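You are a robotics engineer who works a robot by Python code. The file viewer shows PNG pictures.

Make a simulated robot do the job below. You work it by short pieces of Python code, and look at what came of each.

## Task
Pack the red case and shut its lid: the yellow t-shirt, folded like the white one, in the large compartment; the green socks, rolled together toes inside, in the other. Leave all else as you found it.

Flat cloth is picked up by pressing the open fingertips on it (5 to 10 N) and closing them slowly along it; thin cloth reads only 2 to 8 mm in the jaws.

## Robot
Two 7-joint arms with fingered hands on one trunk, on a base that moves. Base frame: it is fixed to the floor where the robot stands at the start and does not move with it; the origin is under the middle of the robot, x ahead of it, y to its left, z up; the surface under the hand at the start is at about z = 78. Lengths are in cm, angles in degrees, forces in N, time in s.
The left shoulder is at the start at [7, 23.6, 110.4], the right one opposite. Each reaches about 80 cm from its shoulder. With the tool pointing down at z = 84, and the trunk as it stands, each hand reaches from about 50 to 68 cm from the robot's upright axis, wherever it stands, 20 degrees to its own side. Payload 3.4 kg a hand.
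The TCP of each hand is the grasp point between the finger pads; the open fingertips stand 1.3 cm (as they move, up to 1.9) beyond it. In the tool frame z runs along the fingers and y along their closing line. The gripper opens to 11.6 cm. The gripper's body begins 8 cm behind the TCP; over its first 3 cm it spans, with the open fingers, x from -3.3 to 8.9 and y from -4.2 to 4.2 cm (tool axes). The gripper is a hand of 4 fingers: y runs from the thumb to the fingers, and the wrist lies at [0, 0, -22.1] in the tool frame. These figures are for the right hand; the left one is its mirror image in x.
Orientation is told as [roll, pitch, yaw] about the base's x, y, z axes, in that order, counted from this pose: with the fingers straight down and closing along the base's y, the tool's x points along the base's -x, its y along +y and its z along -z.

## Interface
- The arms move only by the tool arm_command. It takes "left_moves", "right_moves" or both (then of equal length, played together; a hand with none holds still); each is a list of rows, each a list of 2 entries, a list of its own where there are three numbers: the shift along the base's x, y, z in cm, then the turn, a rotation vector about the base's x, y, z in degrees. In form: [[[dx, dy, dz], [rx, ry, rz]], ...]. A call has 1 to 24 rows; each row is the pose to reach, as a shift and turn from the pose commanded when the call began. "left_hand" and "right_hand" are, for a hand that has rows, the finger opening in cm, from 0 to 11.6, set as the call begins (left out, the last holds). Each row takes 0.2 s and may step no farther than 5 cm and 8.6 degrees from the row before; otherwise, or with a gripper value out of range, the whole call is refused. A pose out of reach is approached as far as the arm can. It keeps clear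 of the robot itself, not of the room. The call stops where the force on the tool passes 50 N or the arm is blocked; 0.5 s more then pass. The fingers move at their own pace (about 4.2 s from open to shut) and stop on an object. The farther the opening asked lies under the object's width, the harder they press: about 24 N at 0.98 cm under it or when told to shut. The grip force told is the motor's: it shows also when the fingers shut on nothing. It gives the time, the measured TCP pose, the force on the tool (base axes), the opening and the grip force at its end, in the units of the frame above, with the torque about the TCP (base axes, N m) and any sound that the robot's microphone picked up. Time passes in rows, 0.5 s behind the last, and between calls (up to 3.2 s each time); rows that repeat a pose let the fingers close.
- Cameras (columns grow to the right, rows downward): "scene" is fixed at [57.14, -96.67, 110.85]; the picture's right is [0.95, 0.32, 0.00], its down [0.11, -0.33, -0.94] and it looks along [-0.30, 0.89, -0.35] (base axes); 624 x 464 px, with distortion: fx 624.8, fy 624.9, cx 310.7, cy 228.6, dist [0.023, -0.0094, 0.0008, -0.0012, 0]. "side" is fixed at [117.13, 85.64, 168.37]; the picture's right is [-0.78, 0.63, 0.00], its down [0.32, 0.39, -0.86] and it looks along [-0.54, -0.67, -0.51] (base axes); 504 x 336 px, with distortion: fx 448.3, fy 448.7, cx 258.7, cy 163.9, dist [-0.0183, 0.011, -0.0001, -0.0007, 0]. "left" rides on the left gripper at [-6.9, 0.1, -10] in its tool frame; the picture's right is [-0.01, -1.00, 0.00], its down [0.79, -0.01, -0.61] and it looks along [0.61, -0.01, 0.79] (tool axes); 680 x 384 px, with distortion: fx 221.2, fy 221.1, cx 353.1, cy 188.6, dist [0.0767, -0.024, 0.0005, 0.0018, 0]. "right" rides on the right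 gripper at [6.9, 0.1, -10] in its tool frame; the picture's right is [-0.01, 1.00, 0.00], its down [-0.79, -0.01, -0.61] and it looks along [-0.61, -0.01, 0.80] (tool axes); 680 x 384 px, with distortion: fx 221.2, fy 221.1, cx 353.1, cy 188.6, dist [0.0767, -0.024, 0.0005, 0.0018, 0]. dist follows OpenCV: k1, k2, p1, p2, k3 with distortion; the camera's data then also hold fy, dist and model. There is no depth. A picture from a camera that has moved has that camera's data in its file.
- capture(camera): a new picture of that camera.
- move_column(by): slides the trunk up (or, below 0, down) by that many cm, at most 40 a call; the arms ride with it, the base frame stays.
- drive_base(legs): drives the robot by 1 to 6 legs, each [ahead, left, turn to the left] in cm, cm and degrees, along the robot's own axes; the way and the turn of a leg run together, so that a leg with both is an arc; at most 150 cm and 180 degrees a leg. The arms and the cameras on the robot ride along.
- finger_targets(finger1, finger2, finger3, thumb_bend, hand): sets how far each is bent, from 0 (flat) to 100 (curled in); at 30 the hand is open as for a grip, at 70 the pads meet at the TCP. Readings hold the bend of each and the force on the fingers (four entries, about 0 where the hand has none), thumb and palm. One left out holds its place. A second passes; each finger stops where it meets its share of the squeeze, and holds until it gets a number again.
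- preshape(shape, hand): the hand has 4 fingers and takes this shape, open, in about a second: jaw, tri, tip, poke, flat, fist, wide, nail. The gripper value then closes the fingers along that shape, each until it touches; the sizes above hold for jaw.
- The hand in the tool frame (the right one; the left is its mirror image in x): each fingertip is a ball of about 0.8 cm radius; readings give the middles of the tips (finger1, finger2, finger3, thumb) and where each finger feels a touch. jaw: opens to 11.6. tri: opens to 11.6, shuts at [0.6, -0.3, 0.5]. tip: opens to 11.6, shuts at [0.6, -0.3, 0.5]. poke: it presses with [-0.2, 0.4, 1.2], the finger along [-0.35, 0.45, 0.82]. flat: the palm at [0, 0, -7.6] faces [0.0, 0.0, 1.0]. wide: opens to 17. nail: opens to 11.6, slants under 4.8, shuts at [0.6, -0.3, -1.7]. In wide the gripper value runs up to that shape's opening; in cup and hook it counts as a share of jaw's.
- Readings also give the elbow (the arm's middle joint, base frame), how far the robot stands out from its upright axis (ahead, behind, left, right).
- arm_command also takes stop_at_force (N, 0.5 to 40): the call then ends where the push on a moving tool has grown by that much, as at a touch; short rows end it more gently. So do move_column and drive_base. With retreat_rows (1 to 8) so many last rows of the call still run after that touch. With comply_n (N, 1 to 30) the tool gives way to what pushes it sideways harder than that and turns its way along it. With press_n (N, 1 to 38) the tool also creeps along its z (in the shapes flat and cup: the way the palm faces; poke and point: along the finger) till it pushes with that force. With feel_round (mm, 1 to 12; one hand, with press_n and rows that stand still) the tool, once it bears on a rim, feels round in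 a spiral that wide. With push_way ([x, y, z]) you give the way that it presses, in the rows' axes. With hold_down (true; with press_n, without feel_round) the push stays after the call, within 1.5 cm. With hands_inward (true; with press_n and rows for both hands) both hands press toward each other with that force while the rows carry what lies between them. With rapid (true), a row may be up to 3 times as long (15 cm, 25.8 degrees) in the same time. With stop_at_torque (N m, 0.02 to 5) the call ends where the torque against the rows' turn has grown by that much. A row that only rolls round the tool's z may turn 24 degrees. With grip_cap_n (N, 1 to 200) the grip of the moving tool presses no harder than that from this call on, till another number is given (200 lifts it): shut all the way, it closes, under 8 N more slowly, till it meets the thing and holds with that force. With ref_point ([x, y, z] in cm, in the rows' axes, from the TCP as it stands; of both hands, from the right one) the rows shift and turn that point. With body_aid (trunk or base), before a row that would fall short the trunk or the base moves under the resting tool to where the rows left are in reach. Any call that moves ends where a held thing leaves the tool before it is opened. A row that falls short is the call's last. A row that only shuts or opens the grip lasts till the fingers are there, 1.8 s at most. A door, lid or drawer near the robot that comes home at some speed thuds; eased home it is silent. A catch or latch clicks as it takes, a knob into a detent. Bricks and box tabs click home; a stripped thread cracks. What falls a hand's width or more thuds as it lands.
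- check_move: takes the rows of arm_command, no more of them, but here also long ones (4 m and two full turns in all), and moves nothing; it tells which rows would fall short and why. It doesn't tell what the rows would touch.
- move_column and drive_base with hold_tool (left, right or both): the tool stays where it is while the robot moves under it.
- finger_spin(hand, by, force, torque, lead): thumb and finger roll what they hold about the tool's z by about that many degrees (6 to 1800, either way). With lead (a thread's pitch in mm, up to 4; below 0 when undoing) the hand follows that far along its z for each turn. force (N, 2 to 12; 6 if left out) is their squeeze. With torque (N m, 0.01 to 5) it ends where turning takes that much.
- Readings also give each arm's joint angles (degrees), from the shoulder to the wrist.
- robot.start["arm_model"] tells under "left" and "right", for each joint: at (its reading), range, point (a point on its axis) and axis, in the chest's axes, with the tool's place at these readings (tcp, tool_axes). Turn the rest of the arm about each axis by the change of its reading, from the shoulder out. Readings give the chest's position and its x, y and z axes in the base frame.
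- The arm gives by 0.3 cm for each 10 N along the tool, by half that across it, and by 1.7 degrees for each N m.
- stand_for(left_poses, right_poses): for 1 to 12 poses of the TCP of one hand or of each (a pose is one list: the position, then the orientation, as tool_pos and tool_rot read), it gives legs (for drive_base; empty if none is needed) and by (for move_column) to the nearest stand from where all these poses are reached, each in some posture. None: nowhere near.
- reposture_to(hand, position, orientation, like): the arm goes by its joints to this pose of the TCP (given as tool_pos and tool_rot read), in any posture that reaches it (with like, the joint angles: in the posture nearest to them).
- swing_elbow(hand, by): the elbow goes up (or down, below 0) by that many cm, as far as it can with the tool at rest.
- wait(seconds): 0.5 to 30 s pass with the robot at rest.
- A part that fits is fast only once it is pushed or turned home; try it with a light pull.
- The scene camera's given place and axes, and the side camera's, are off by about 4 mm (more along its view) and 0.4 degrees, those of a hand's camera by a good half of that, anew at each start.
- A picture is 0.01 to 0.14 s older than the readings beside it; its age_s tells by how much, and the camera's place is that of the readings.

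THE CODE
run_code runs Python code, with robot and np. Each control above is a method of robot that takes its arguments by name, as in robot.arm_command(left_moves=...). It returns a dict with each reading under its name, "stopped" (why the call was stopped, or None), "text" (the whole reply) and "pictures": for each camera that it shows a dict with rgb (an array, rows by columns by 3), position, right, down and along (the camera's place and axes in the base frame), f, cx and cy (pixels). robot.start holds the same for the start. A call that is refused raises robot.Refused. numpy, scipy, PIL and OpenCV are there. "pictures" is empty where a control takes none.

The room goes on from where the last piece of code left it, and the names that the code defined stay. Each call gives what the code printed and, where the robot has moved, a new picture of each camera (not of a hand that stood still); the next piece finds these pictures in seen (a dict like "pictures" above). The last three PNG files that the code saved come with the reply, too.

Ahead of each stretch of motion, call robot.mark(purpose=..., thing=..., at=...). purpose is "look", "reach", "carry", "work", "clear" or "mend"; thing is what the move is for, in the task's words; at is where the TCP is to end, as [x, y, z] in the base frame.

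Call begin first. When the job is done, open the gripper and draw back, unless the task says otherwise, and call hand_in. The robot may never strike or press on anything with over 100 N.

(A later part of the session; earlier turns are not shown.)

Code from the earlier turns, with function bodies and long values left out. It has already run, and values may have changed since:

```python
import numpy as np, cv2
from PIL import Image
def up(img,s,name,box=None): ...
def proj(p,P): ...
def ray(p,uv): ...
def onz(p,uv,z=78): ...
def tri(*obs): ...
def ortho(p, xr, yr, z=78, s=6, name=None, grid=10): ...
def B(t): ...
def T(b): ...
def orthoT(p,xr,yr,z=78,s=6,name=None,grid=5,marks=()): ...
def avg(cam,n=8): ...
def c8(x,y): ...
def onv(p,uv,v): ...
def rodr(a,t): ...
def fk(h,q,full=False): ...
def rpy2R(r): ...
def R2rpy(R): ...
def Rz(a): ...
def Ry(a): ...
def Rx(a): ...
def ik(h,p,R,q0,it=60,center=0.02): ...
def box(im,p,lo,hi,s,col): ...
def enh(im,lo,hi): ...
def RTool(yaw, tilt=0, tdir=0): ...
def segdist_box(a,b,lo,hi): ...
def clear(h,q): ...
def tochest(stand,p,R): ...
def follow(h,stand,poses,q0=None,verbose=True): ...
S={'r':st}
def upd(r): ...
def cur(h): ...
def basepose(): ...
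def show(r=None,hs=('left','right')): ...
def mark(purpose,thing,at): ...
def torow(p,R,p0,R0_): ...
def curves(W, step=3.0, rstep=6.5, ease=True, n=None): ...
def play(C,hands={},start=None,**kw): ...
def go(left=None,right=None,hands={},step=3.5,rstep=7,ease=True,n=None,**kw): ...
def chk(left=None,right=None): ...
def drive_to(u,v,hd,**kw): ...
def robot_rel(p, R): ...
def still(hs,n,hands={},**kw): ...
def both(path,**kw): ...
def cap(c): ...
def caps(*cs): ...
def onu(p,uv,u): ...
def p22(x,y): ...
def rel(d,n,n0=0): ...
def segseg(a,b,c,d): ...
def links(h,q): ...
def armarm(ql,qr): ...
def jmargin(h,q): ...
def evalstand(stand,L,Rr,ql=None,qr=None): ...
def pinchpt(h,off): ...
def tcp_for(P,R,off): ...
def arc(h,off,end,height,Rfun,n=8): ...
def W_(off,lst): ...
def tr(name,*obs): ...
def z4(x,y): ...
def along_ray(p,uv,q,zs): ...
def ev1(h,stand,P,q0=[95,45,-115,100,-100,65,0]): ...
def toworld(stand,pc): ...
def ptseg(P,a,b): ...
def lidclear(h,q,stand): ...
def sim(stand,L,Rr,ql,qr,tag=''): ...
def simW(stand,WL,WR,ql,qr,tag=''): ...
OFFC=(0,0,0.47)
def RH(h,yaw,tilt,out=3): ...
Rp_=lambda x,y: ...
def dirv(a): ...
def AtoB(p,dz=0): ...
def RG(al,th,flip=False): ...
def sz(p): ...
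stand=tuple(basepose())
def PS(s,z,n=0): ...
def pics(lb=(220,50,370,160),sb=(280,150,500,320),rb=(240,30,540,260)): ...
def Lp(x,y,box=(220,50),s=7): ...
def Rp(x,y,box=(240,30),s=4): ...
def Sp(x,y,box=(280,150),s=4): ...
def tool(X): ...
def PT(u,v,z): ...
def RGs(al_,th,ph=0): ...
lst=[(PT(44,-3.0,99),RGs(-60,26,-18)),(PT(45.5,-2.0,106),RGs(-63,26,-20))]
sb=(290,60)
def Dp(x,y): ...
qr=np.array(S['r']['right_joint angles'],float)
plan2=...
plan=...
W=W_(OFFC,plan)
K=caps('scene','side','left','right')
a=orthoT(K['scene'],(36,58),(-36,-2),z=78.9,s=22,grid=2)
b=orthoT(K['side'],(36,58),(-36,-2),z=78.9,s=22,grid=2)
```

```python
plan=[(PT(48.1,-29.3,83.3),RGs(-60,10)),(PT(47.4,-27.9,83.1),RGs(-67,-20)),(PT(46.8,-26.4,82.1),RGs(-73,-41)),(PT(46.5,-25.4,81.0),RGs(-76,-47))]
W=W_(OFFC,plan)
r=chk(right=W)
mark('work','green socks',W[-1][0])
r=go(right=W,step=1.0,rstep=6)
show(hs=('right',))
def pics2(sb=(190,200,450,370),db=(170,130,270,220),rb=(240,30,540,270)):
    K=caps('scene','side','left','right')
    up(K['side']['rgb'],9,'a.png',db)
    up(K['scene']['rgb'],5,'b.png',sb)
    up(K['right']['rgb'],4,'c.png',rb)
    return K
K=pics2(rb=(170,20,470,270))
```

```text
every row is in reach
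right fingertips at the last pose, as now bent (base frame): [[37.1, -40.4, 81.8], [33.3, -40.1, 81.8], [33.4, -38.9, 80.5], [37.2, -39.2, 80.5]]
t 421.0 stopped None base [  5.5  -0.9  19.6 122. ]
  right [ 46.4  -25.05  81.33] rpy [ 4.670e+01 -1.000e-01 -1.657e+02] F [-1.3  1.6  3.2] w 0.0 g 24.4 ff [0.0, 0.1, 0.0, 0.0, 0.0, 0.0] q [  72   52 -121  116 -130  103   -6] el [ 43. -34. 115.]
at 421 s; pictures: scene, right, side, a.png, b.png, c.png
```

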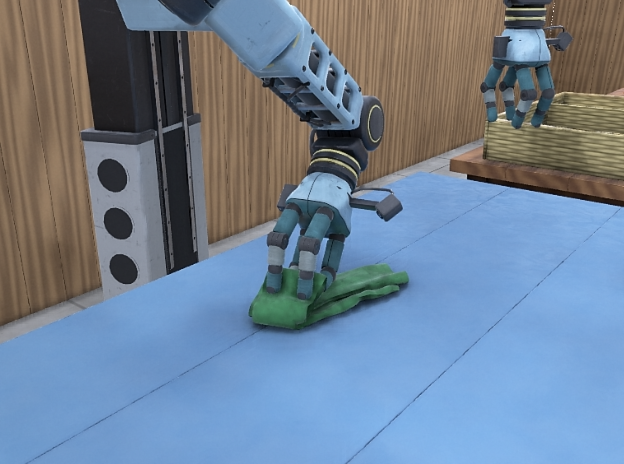

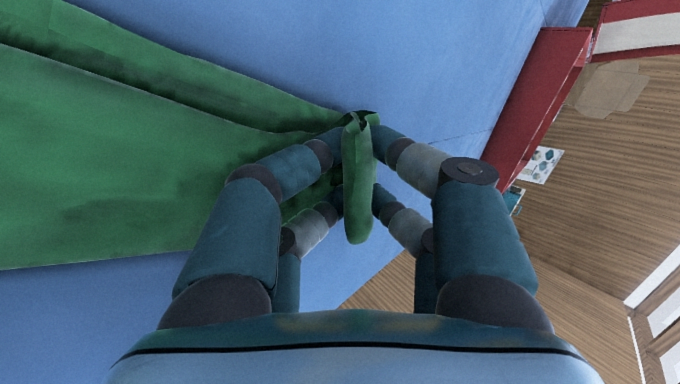

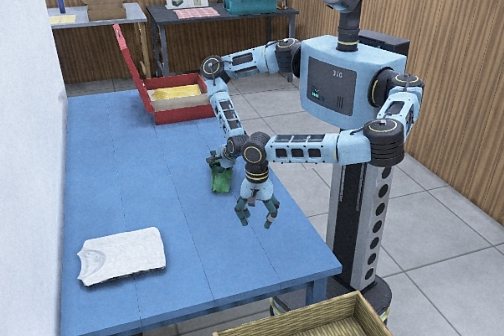

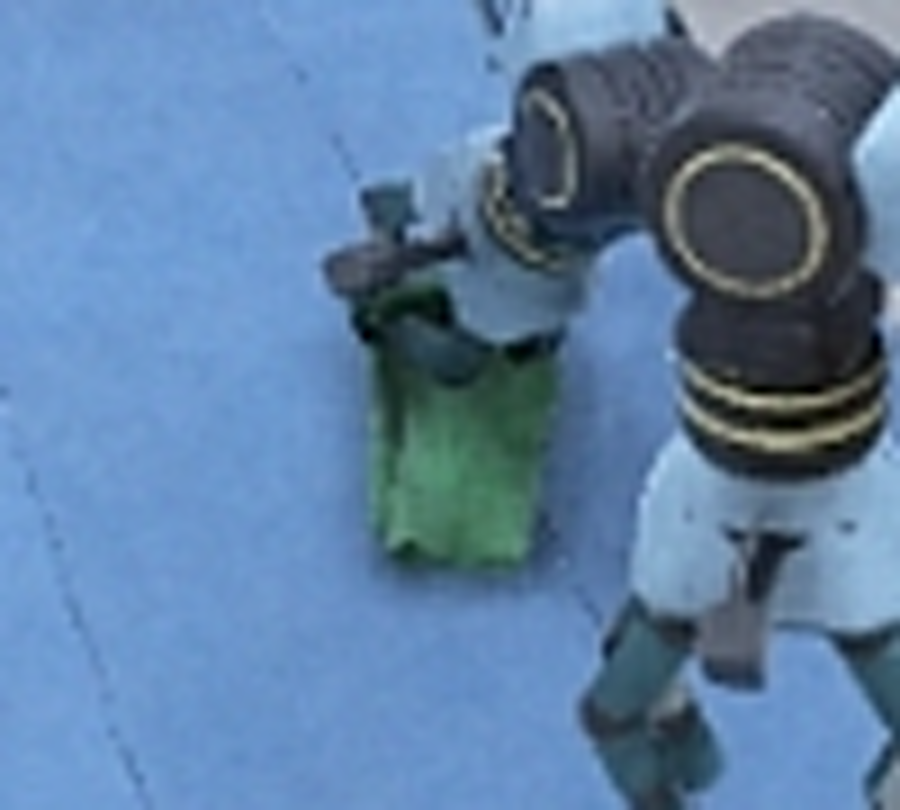

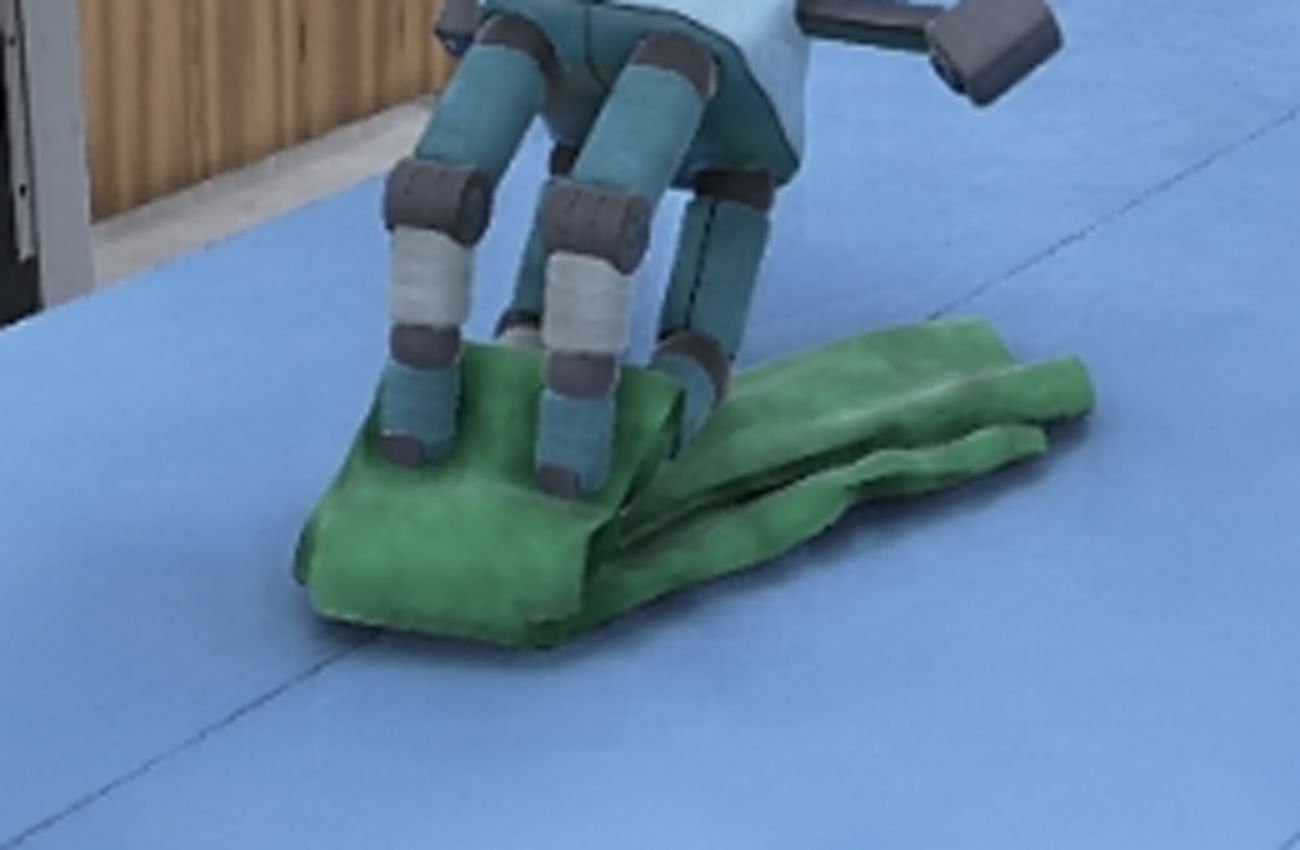

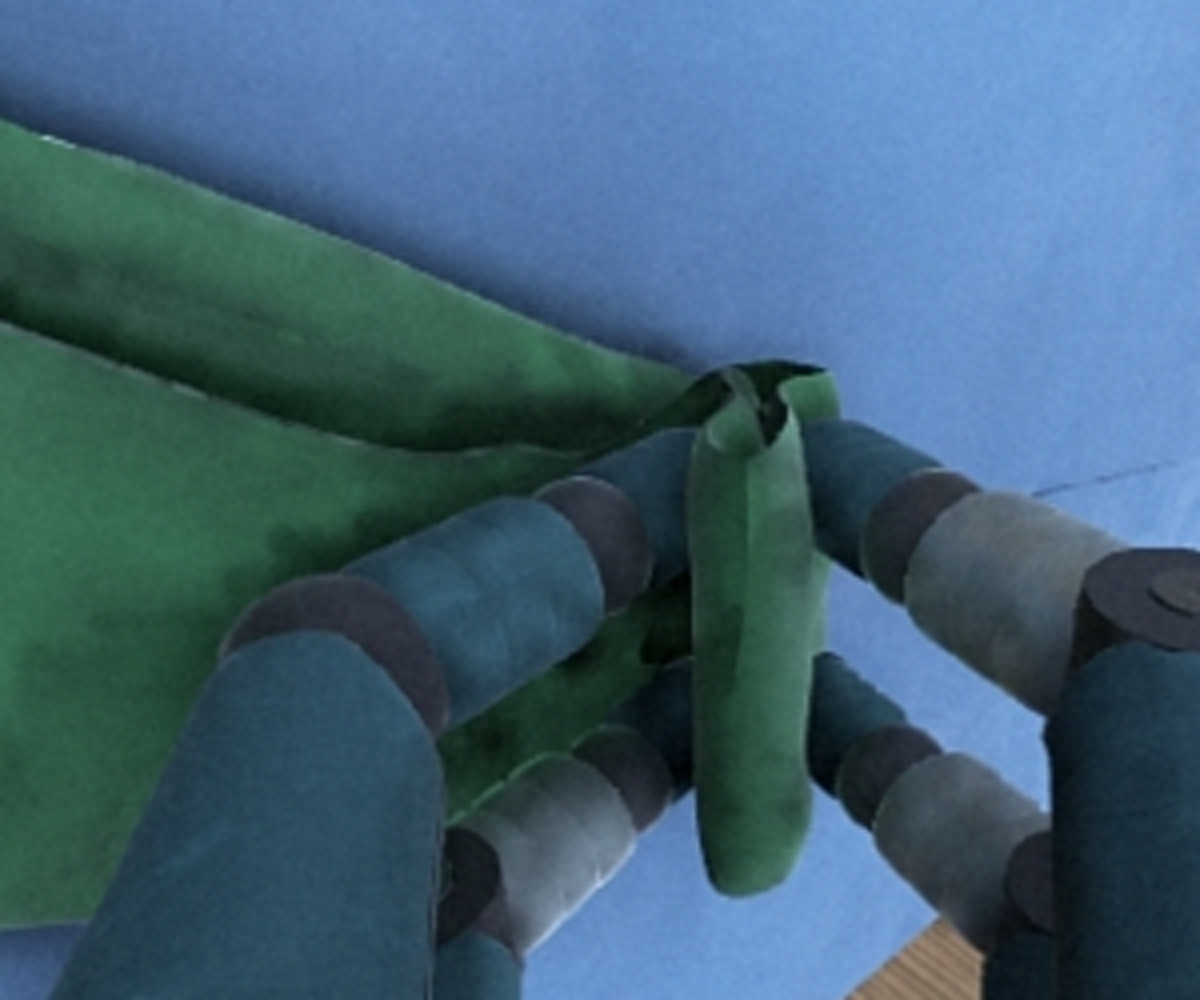

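```python
sb=(190,200);rb=(170,20)
def Sq(x,y): return Sp(x,y,sb,5)
def Rq(x,y): return Rp(x,y,rb,4)
p,R=cur('right');pp=pinchpt('right',OFFC);f=dirv(104);g_=dirv(14)
def fz(X): return np.round([(X-pp)@f,(X-pp)@g_,X[2]],1)
print(pp,S['r']['right_fingertips'])
for nm,obs in (('top near corner',((K['scene'],Sq(585,530)),(K['right'],Rq(832,375)))),
               ('bottom near',((K['scene'],Sq(545,645)),(K['right'],Rq(725,368)))),
               ('ridge near',((K['scene'],Sq(683,378)),(K['right'],Rq(765,445)))),
               ('ridge far',((K['scene'],Sq(385,340)),(K['right'],Rq(745,890))))):
    X=tr(nm,*obs);print(fz(X))
for nm,uv,z in (('back bottom near',(525,645),78.5),('back bottom far',(315,612),78.5),('far side',(297,575),78.8)):
    print(nm,fz(T(onz(K['scene'],np.array([Sq(*uv)]),z)[0])))
for t in S['r']['right_fingertips']:
    X=p+R@np.array(t);uv=proj(K['scene'],B(X))[0];print(fz(X),((uv-sb)*5).round())
```

```text
[ 46.48427378 -25.37776881  81.00766587] [[1.81, 1.29, 0.66], [-1.91, 1.24, 0.53], [-1.88, -0.5, 0.56], [1.83, -0.42, 0.41]]
top near corner [ 49.8 -26.7  80.8] [0.16, 0.16]
[-2.1  2.9 80.8]
bottom near [ 49.3 -27.5  78.3] [0.14, 0.14]
[-2.7  2.2 78.3]
ridge near [ 49.6 -23.   82.9] [0.12, 0.12]
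[ 1.5  3.6 82.9]
ridge far [ 42.8 -24.9  82.5] [0.05, 0.05]
[ 1.3 -3.5 82.5]
back bottom near [-3.3  2.2 78.5]
back bottom far [-3.9 -2.5 78.5]
far side [-3.1 -3.3 78.8]
[-1.   1.8 81.8] [554. 452.]
[-0.9 -1.9 81.9] [400. 417.]
[ 0.3 -1.9 80.6] [428. 449.]
[ 0.3  1.8 80.7] [582. 472.]
at 421 s; pictures: none, as the robot has not moved
```

```python
O=pp.copy();af=104
def PF(s,z,n=0):
    X=O+s*dirv(af)+n*dirv(af-90);X[2]=z;return X
def RF(th,a=None): return RG((af if a is None else a)-180,-th,True)
mark('clear','green socks',tcp_for(PF(0.35,80.55),RF(14),OFFC))
C=curves({'right':[cur('right')]+W_(OFFC,[(PF(-0.9,80.7),RF(25))])},n=5)
C['right']+= [C['right'][-1]]*2
r=play(C,{'right':1.5});show(hs=('right',))
C=curves({'right':[cur('right')]+W_(OFFC,[(PF(0.3,80.6),RF(14))])},n=5)
C['right']=[cur('right')]+C['right']+[C['right'][-1]]
r=play(C,{'right':4.0});show(hs=('right',))
K=pics2(rb=(200,20,500,270))
```

```text
t 422.9 stopped None base [  5.5  -0.9  19.6 122. ]
  right [ 46.65 -26.02  81.12] rpy [ 2.53e+01  1.00e-01 -1.66e+02] F [-1.7  2.7  2.5] w 1.52 g 0.2 ff [0.0, 0.0, 0.0, 0.0, 0.1, 0.1] q [  76   73 -119  124 -131   83  -20] el [ 38. -41. 118.]
t 424.9 stopped None base [  5.5  -0.9  19.6 122. ]
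  right [ 46.39 -25.01  81.11] rpy [ 1.400e+01  1.000e-01 -1.659e+02] F [-1.2  2.3  1.8] w 3.89 g 0.1 ff [0.0, 0.1, 0.1, 0.0, 0.0, 0.1] q [  76   80 -117  126 -126   72  -28] el [ 35. -44. 119.]
at 425 s; pictures: scene, right, side, a.png, b.png, c.png
```

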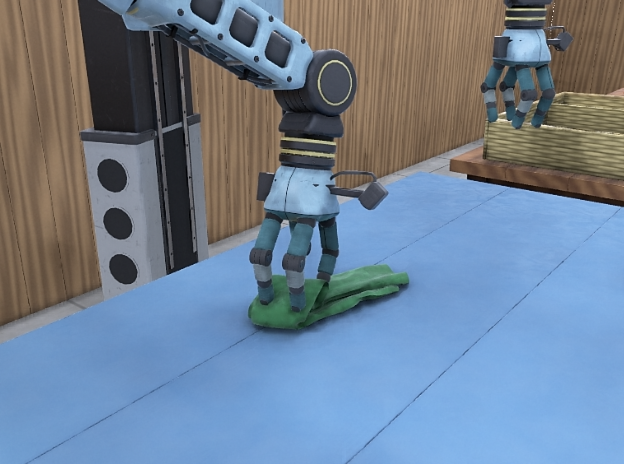

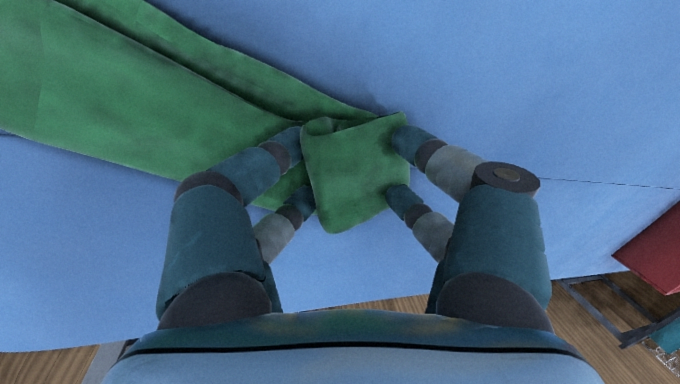

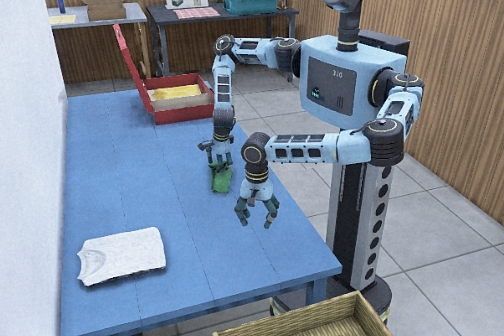

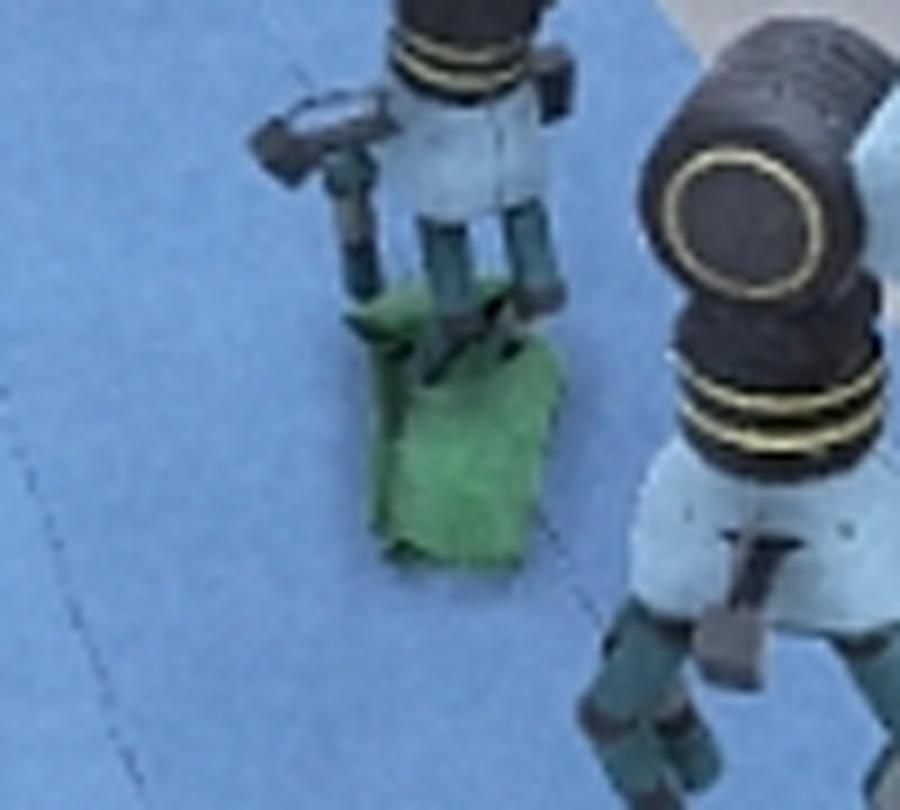

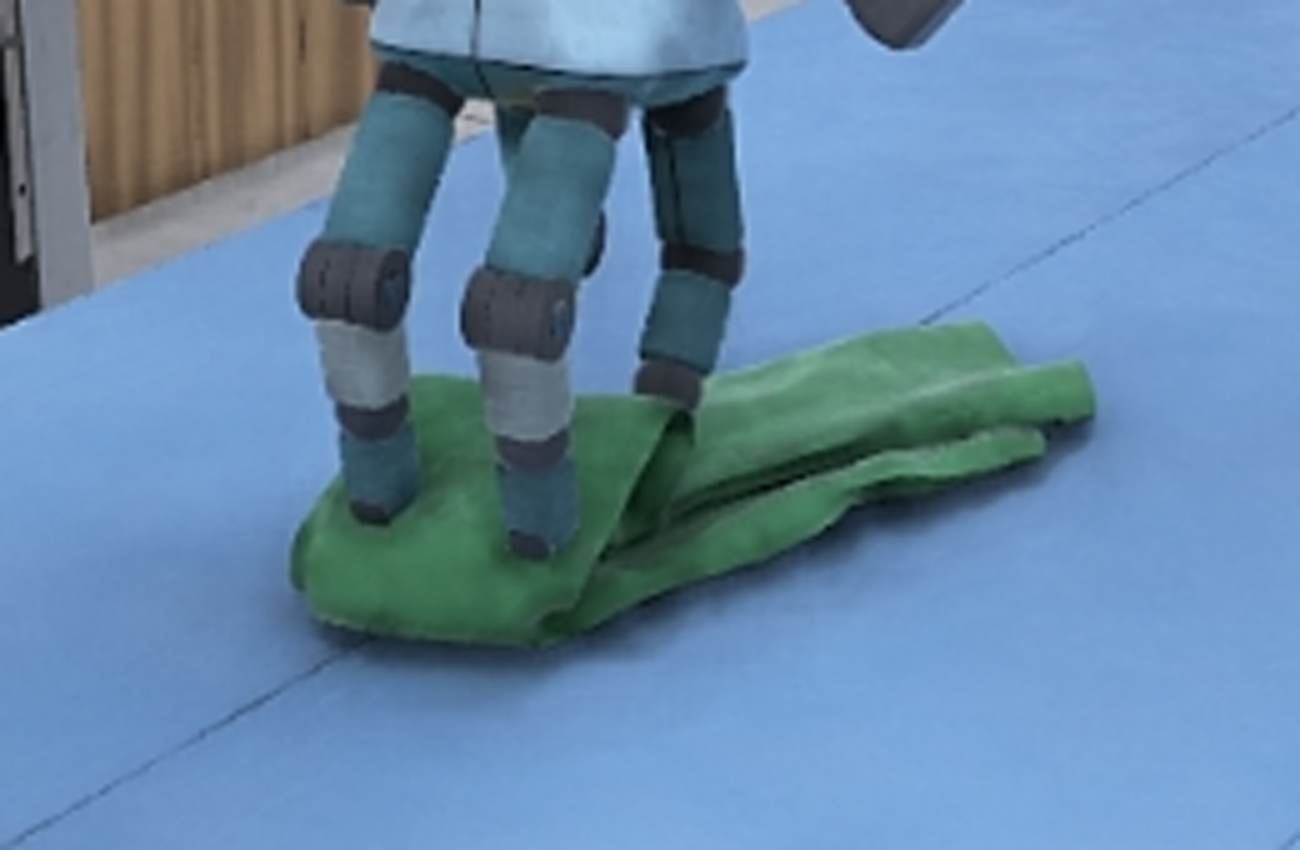

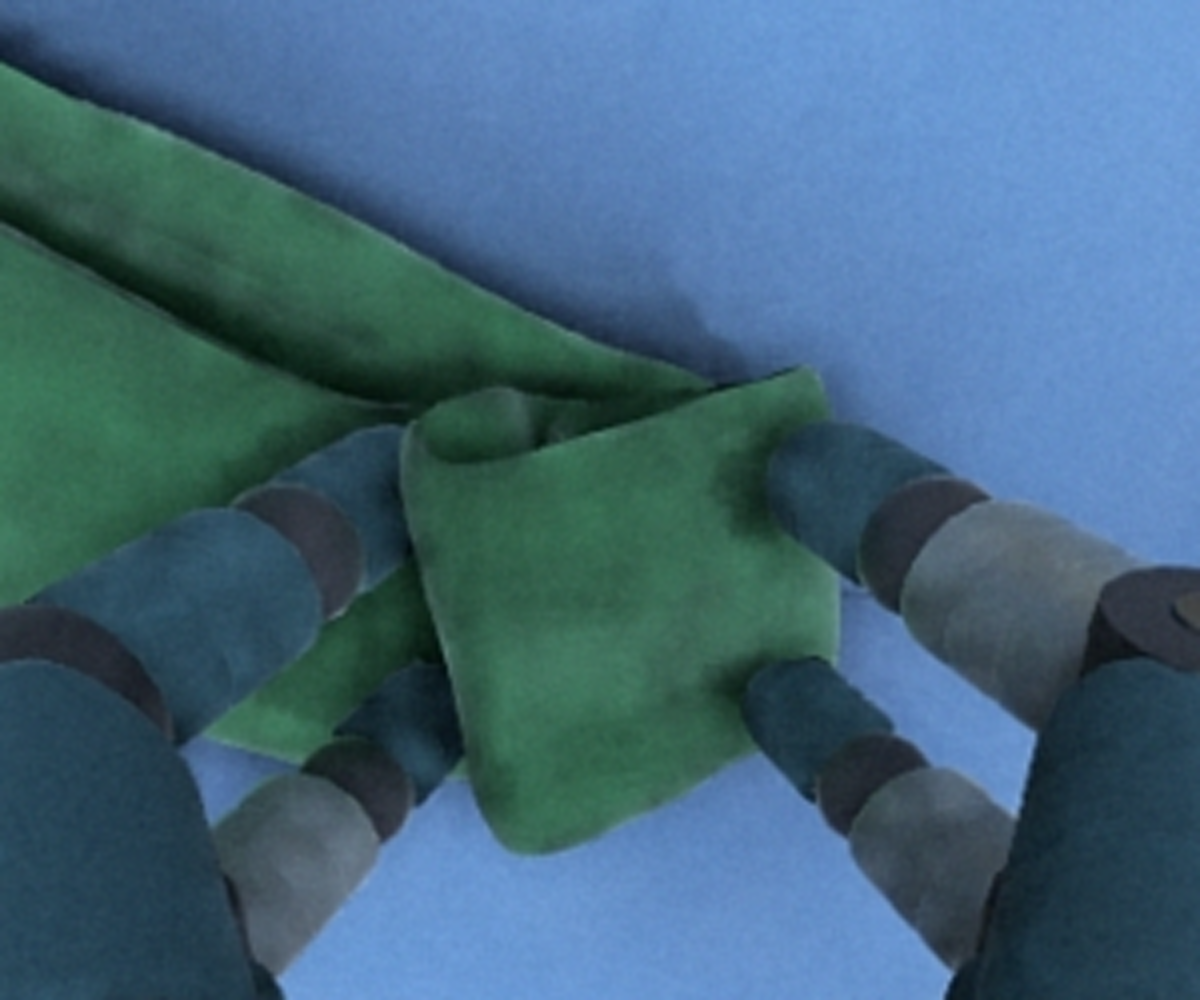

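```python
rb=(200,20)
p,R=cur('right');pp=O
for nm,obs in (('ridge near front',((K['scene'],Sq(694,418)),(K['right'],Rq(405,445)))),
               ('ridge near top',((K['scene'],Sq(672,410)),(K['right'],Rq(470,462)))),
               ('tail near',((K['scene'],Sq(660,535)),(K['right'],Rq(510,390)))),
               ('fold near',((K['scene'],Sq(572,612)),(K['right'],Rq(808,368)))),
               ('ridge far',((K['scene'],Sq(415,376)),(K['right'],Rq(530,852))))):
    X=tr(nm,*obs);print(fz(X))
for t in S['r']['right_fingertips']:
    X=p+R@np.array(t);uv=proj(K['scene'],B(X))[0];print(fz(X),((uv-sb)*5).round())
a=orthoT(K['right'],(38,58),(-33,-5),z=79.0,s=30,grid=2,marks=[O]);b=orthoT(K['scene'],(38,58),(-33,-5),z=79.0,s=30,grid=2,marks=[O])
Image.fromarray(np.vstack([a,b])).save('c.png')
up(K['scene']['rgb'],14,'b.png',(280,270,345,335))
```

```text
ridge near front [ 49.  -22.   81.4] [0.21, 0.21]
[ 2.7  3.2 81.4]
ridge near top [ 49.  -22.6  81.8] [0.13, 0.13]
[ 2.   3.1 81.8]
tail near [ 49.1 -23.4  79.2] [0.27, 0.27]
[ 1.3  3.  79.2]
fold near [ 50.  -27.5  79.3] [0.21, 0.21]
[-2.9  2.9 79.3]
ridge far [ 43.  -24.4  81.7] [0.23, 0.23]
[ 1.8 -3.1 81.7]
[-2.4  1.9 81.4] [529. 500.]
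[-2.5 -1.9 81.3] [364. 471.]
[ 2.9 -1.9 79.9] [480. 428.]
[ 2.9  1.9 80. ] [632. 455.]
at 425 s; pictures: c.png, b.png
```

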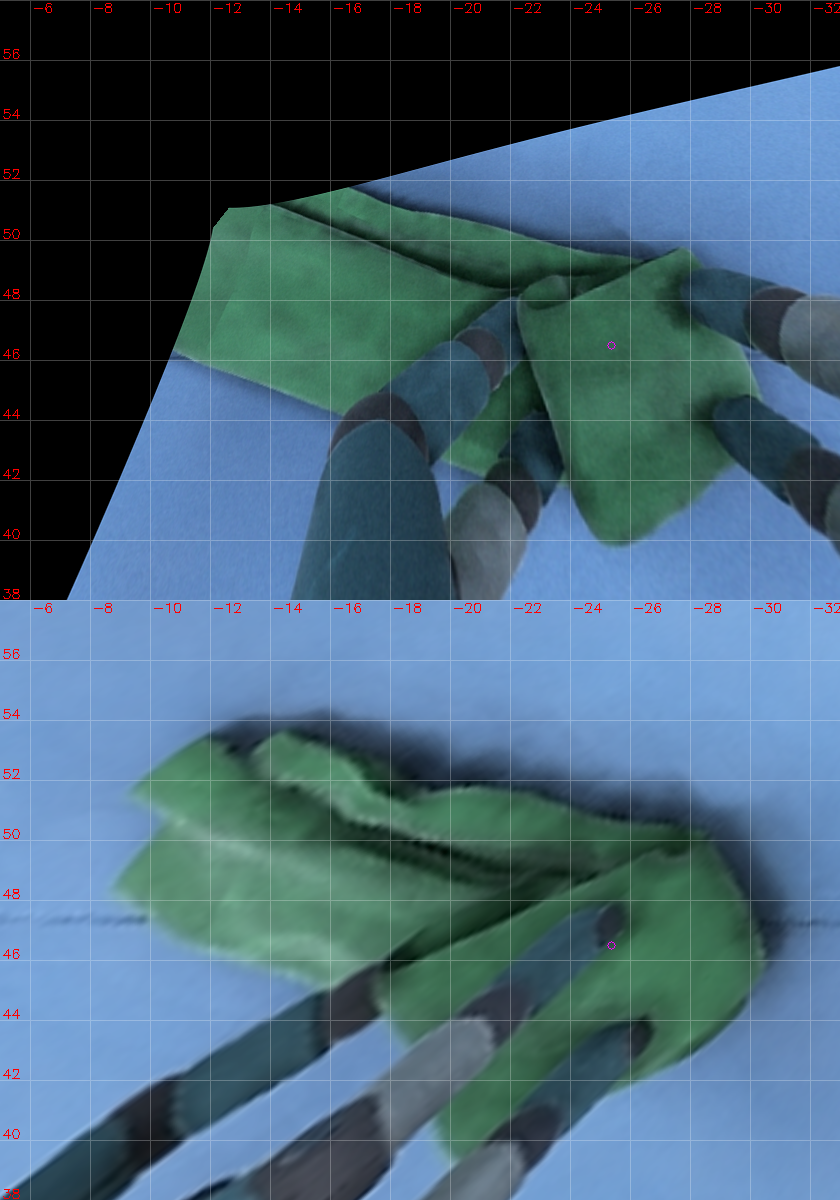

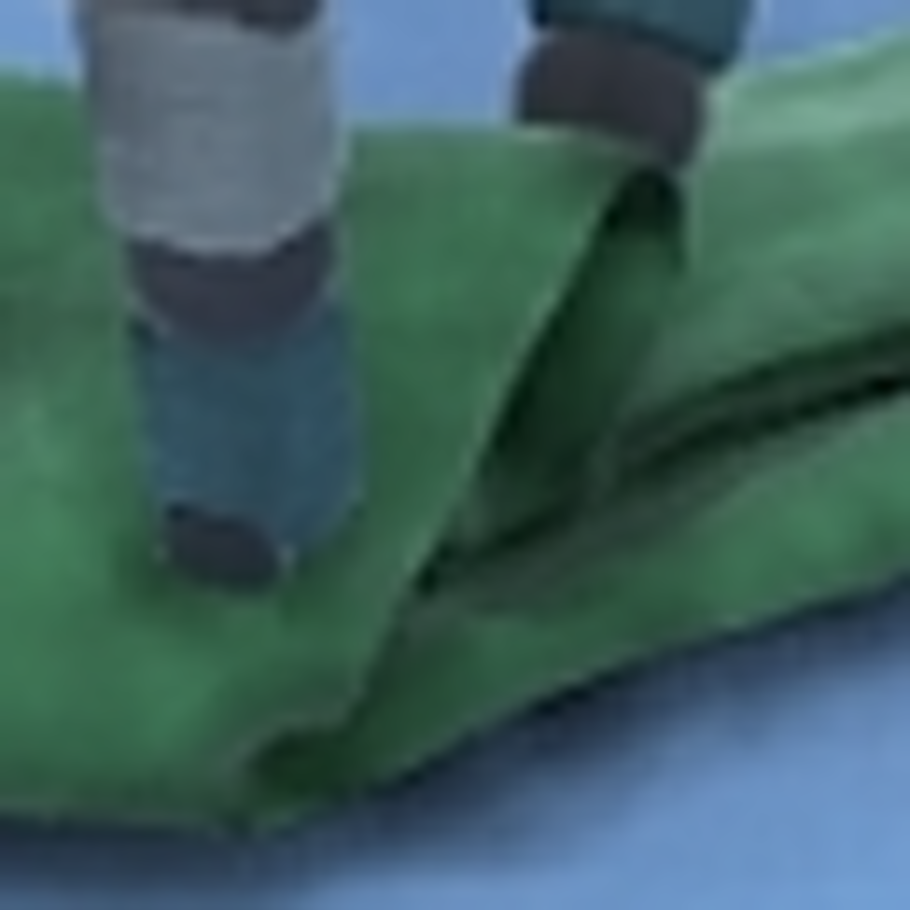

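```python
mark('clear','green socks',tcp_for(PF(1.4,80.45),RF(0),OFFC))
C=curves({'right':[cur('right')]+W_(OFFC,[(PF(0.55,80.4),RF(5,105)),(PF(1.5,80.4),RF(0,106))])},n=7,ease=False)
C['right']+=[C['right'][-1]]
r=play(C,{'right':7.7});show(hs=('right',));print(S['r']['right_fingertips'])
K=pics2(rb=(200,20,500,270))
```

```text
t 426.7 stopped None base [  5.5  -0.9  19.6 122. ]
  right [ 46.15 -23.98  80.88] rpy [   0.2   -0.3 -164.1] F [-1.5  2.   1.5] w 7.77 g 0.0 ff [0.0, 0.0, 0.0, 0.0, 0.0, 0.1] q [  76   88 -115  124 -115   59  -43] el [ 32. -45. 120.]
[[1.89, 4.62, 0.43], [-1.88, 4.63, 0.42], [-1.85, -4.59, 0.54], [1.78, -4.7, 0.51]]
at 427 s; pictures: scene, right, side, a.png, b.png, c.png
```

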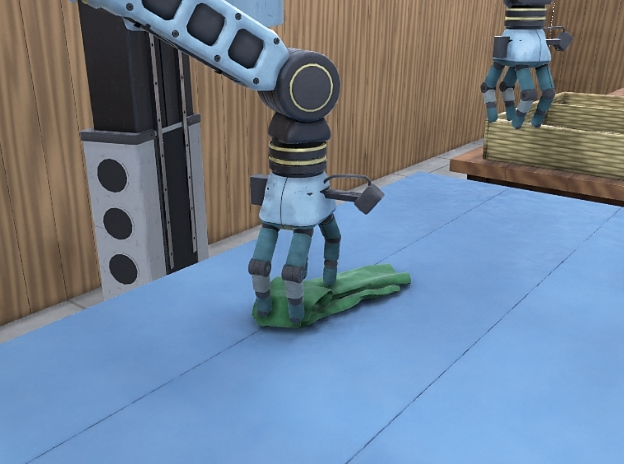

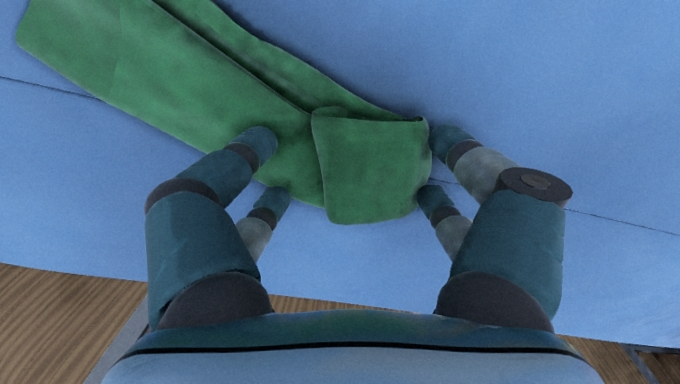

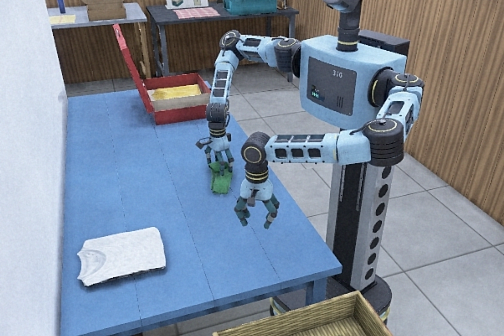

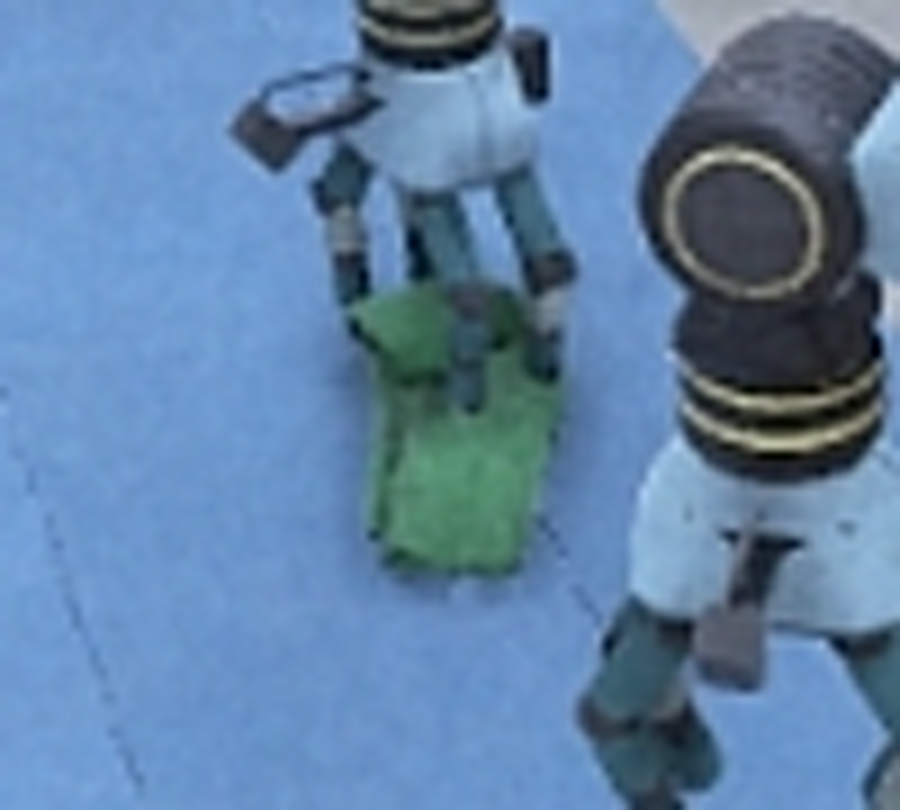

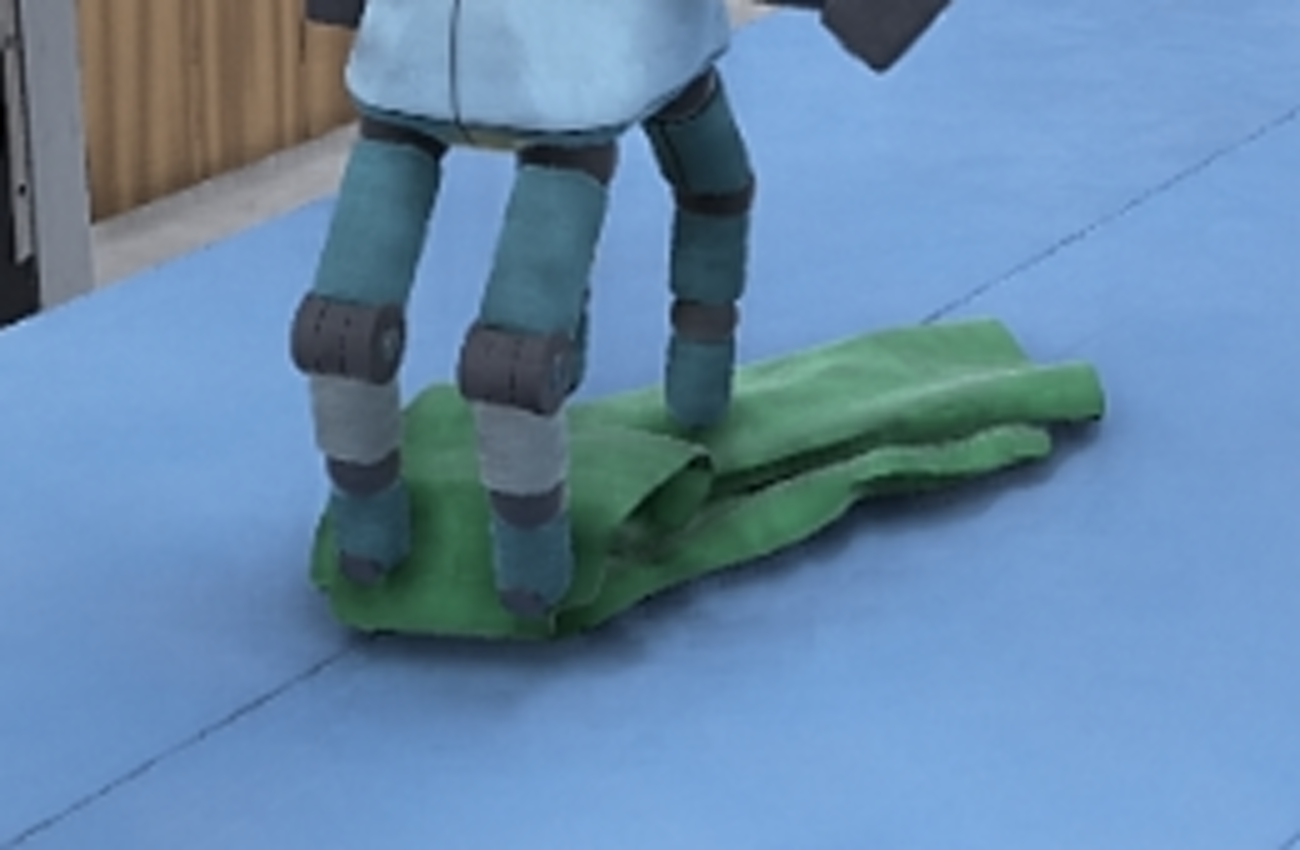

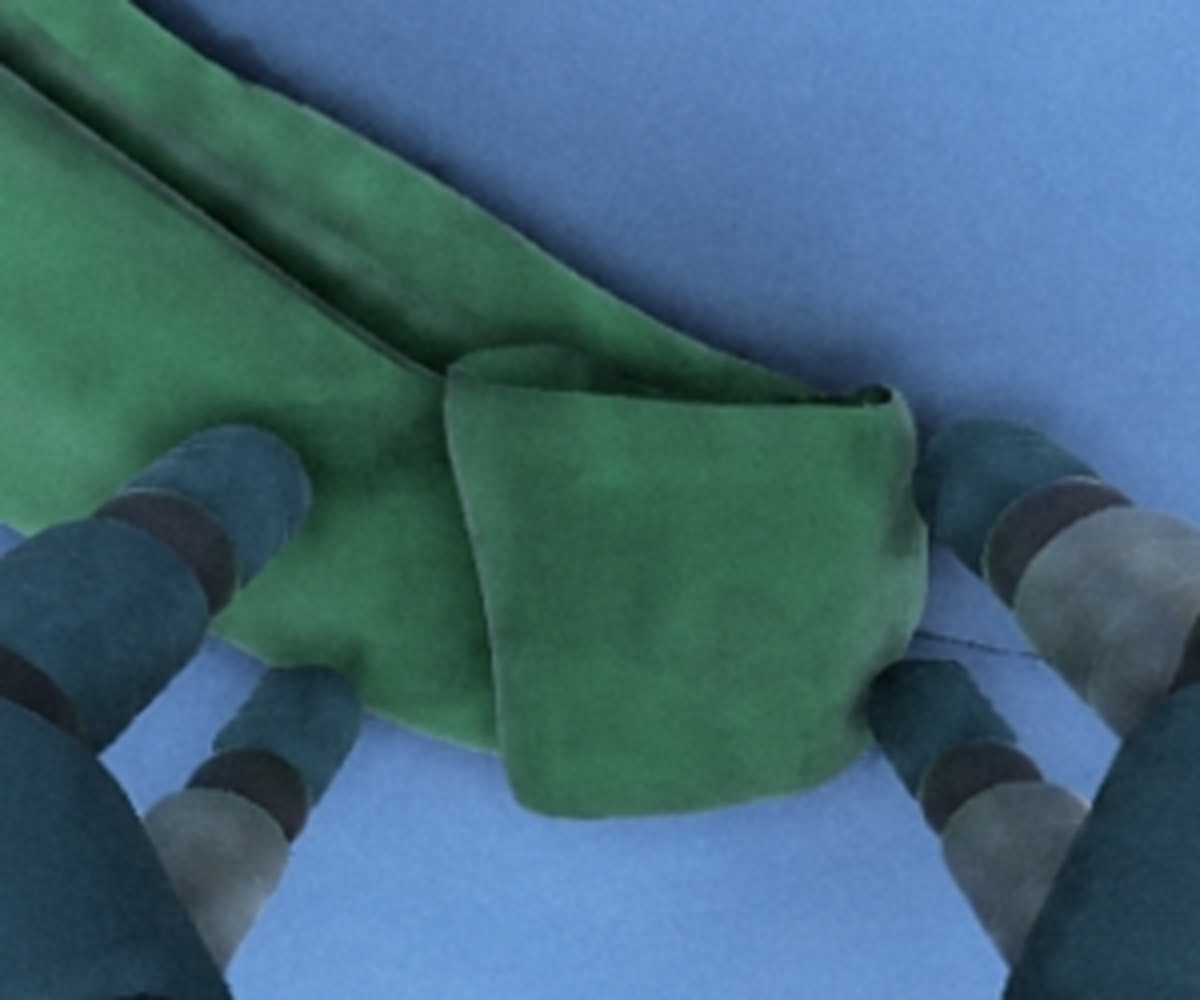

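```python
p,R=cur('right')
for nm,obs in (('ridge near front',((K['scene'],Sq(713,465)),(K['right'],Rq(447,378)))),
               ('top near mid',((K['scene'],Sq(625,520)),(K['right'],Rq(700,405)))),
               ('fold near',((K['scene'],Sq(553,622)),(K['right'],Rq(895,395)))),
               ('ridge far',((K['scene'],Sq(450,384)),(K['right'],Rq(535,812))))):
    X=tr(nm,*obs);print(fz(X))
for nm,uv,z in (('back near',(915,460),79.3),('back mid',(928,580),79.3),('back far',(872,720),79.3),('far edge mid',(700,808),80.8)):
    print(nm,fz(T(onz(K['right'],np.array([Rq(*uv)]),z)[0])))
for nm,uv,z in (('back bottom near',(500,637),78.4),('back bottom far',(360,630),78.4)):
    print(nm,fz(T(onz(K['scene'],np.array([Sq(*uv)]),z)[0])))
a=orthoT(K['right'],(38,58),(-33,-5),z=79.0,s=30,grid=2,marks=[O]);b=orthoT(K['scene'],(38,58),(-33,-5),z=79.0,s=30,grid=2,marks=[O])
Image.fromarray(np.vstack([a,b])).save('c.png')
```

```text
ridge near front [ 48.9 -21.2  79.9] [0.25, 0.25]
[ 3.5  3.3 79.9]
top near mid [ 49.1 -24.4  79.8] [0.04, 0.04]
[ 0.3  2.8 79.8]
fold near [ 49.5 -27.2  78.7] [0.02, 0.02]
[-2.5  2.5 78.7]
ridge far [ 43.3 -23.6  81.4] [0.3, 0.3]
[ 2.5 -2.6 81.4]
back near [-2.8  1.8 79.3]
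back mid [-3.4 -0.1 79.3]
back far [-3.1 -2.9 79.3]
far edge mid [-0.1 -3.5 80.8]
back bottom near [-3.1  1.5 78.4]
back bottom far [-4.  -1.3 78.4]
at 427 s; pictures: c.png
```

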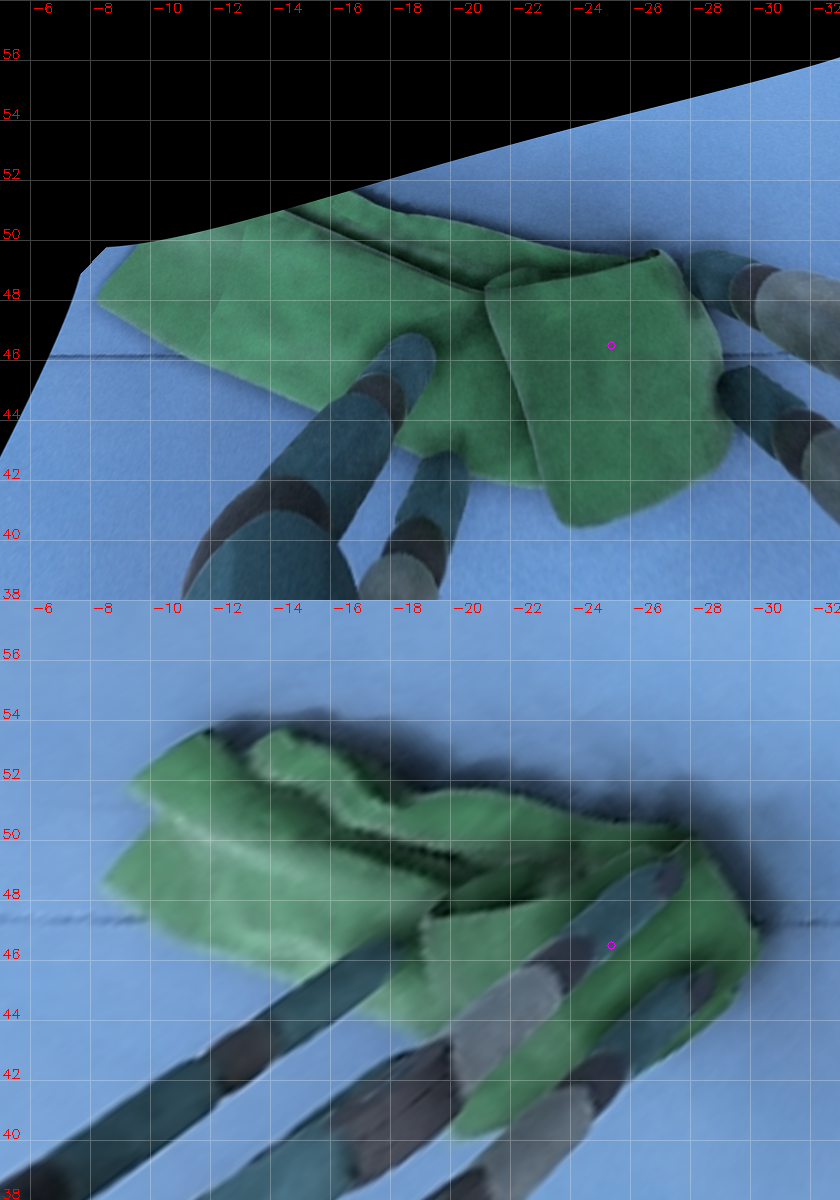

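```python
plan=[(PF(0.6,82.2,0),RF(-6,107)),(PF(-1.2,83.2,-0.1),RF(-16,109)),(PF(-2.1,82.3,-0.2),RF(-22,111))]
mark('reach','green socks',tcp_for(PF(-1.7,80.25,-0.2),RF(-22,111),OFFC))
C=curves({'right':[cur('right')]+W_(OFFC,plan)},n=8)
C2=curves({'right':[C['right'][-1]]+W_(OFFC,[(PF(-1.7,80.27,-0.2),RF(-22,111))])},n=4,ease=False)
C['right']+=C2['right']
r=play(C,{'right':4.2});show(hs=('right',))
p,R=cur('right')
for t in S['r']['right_fingertips']: print(fz(p+R@np.array(t)))
K=pics2(rb=(200,20,500,270))
```

```text
t 429.5 stopped None base [  5.5  -0.9  19.6 122. ]
  right [ 46.74 -27.16  80.66] rpy [ -22.5    0.  -159.2] F [-0.6  2.   1.3] w 4.21 g 0.0 ff [0.1, 0.0, 0.0, 0.0, 0.0, 0.0] q [  75   95 -116  107  -74   48  -93] el [ 29. -47. 121.]
[-4.1  2.  79.2]
[-4.5 -1.8 79.1]
[ 0.9 -2.3 81.3]
[ 1.2  1.3 81.4]
at 430 s; pictures: scene, right, side, a.png, b.png, c.png
```

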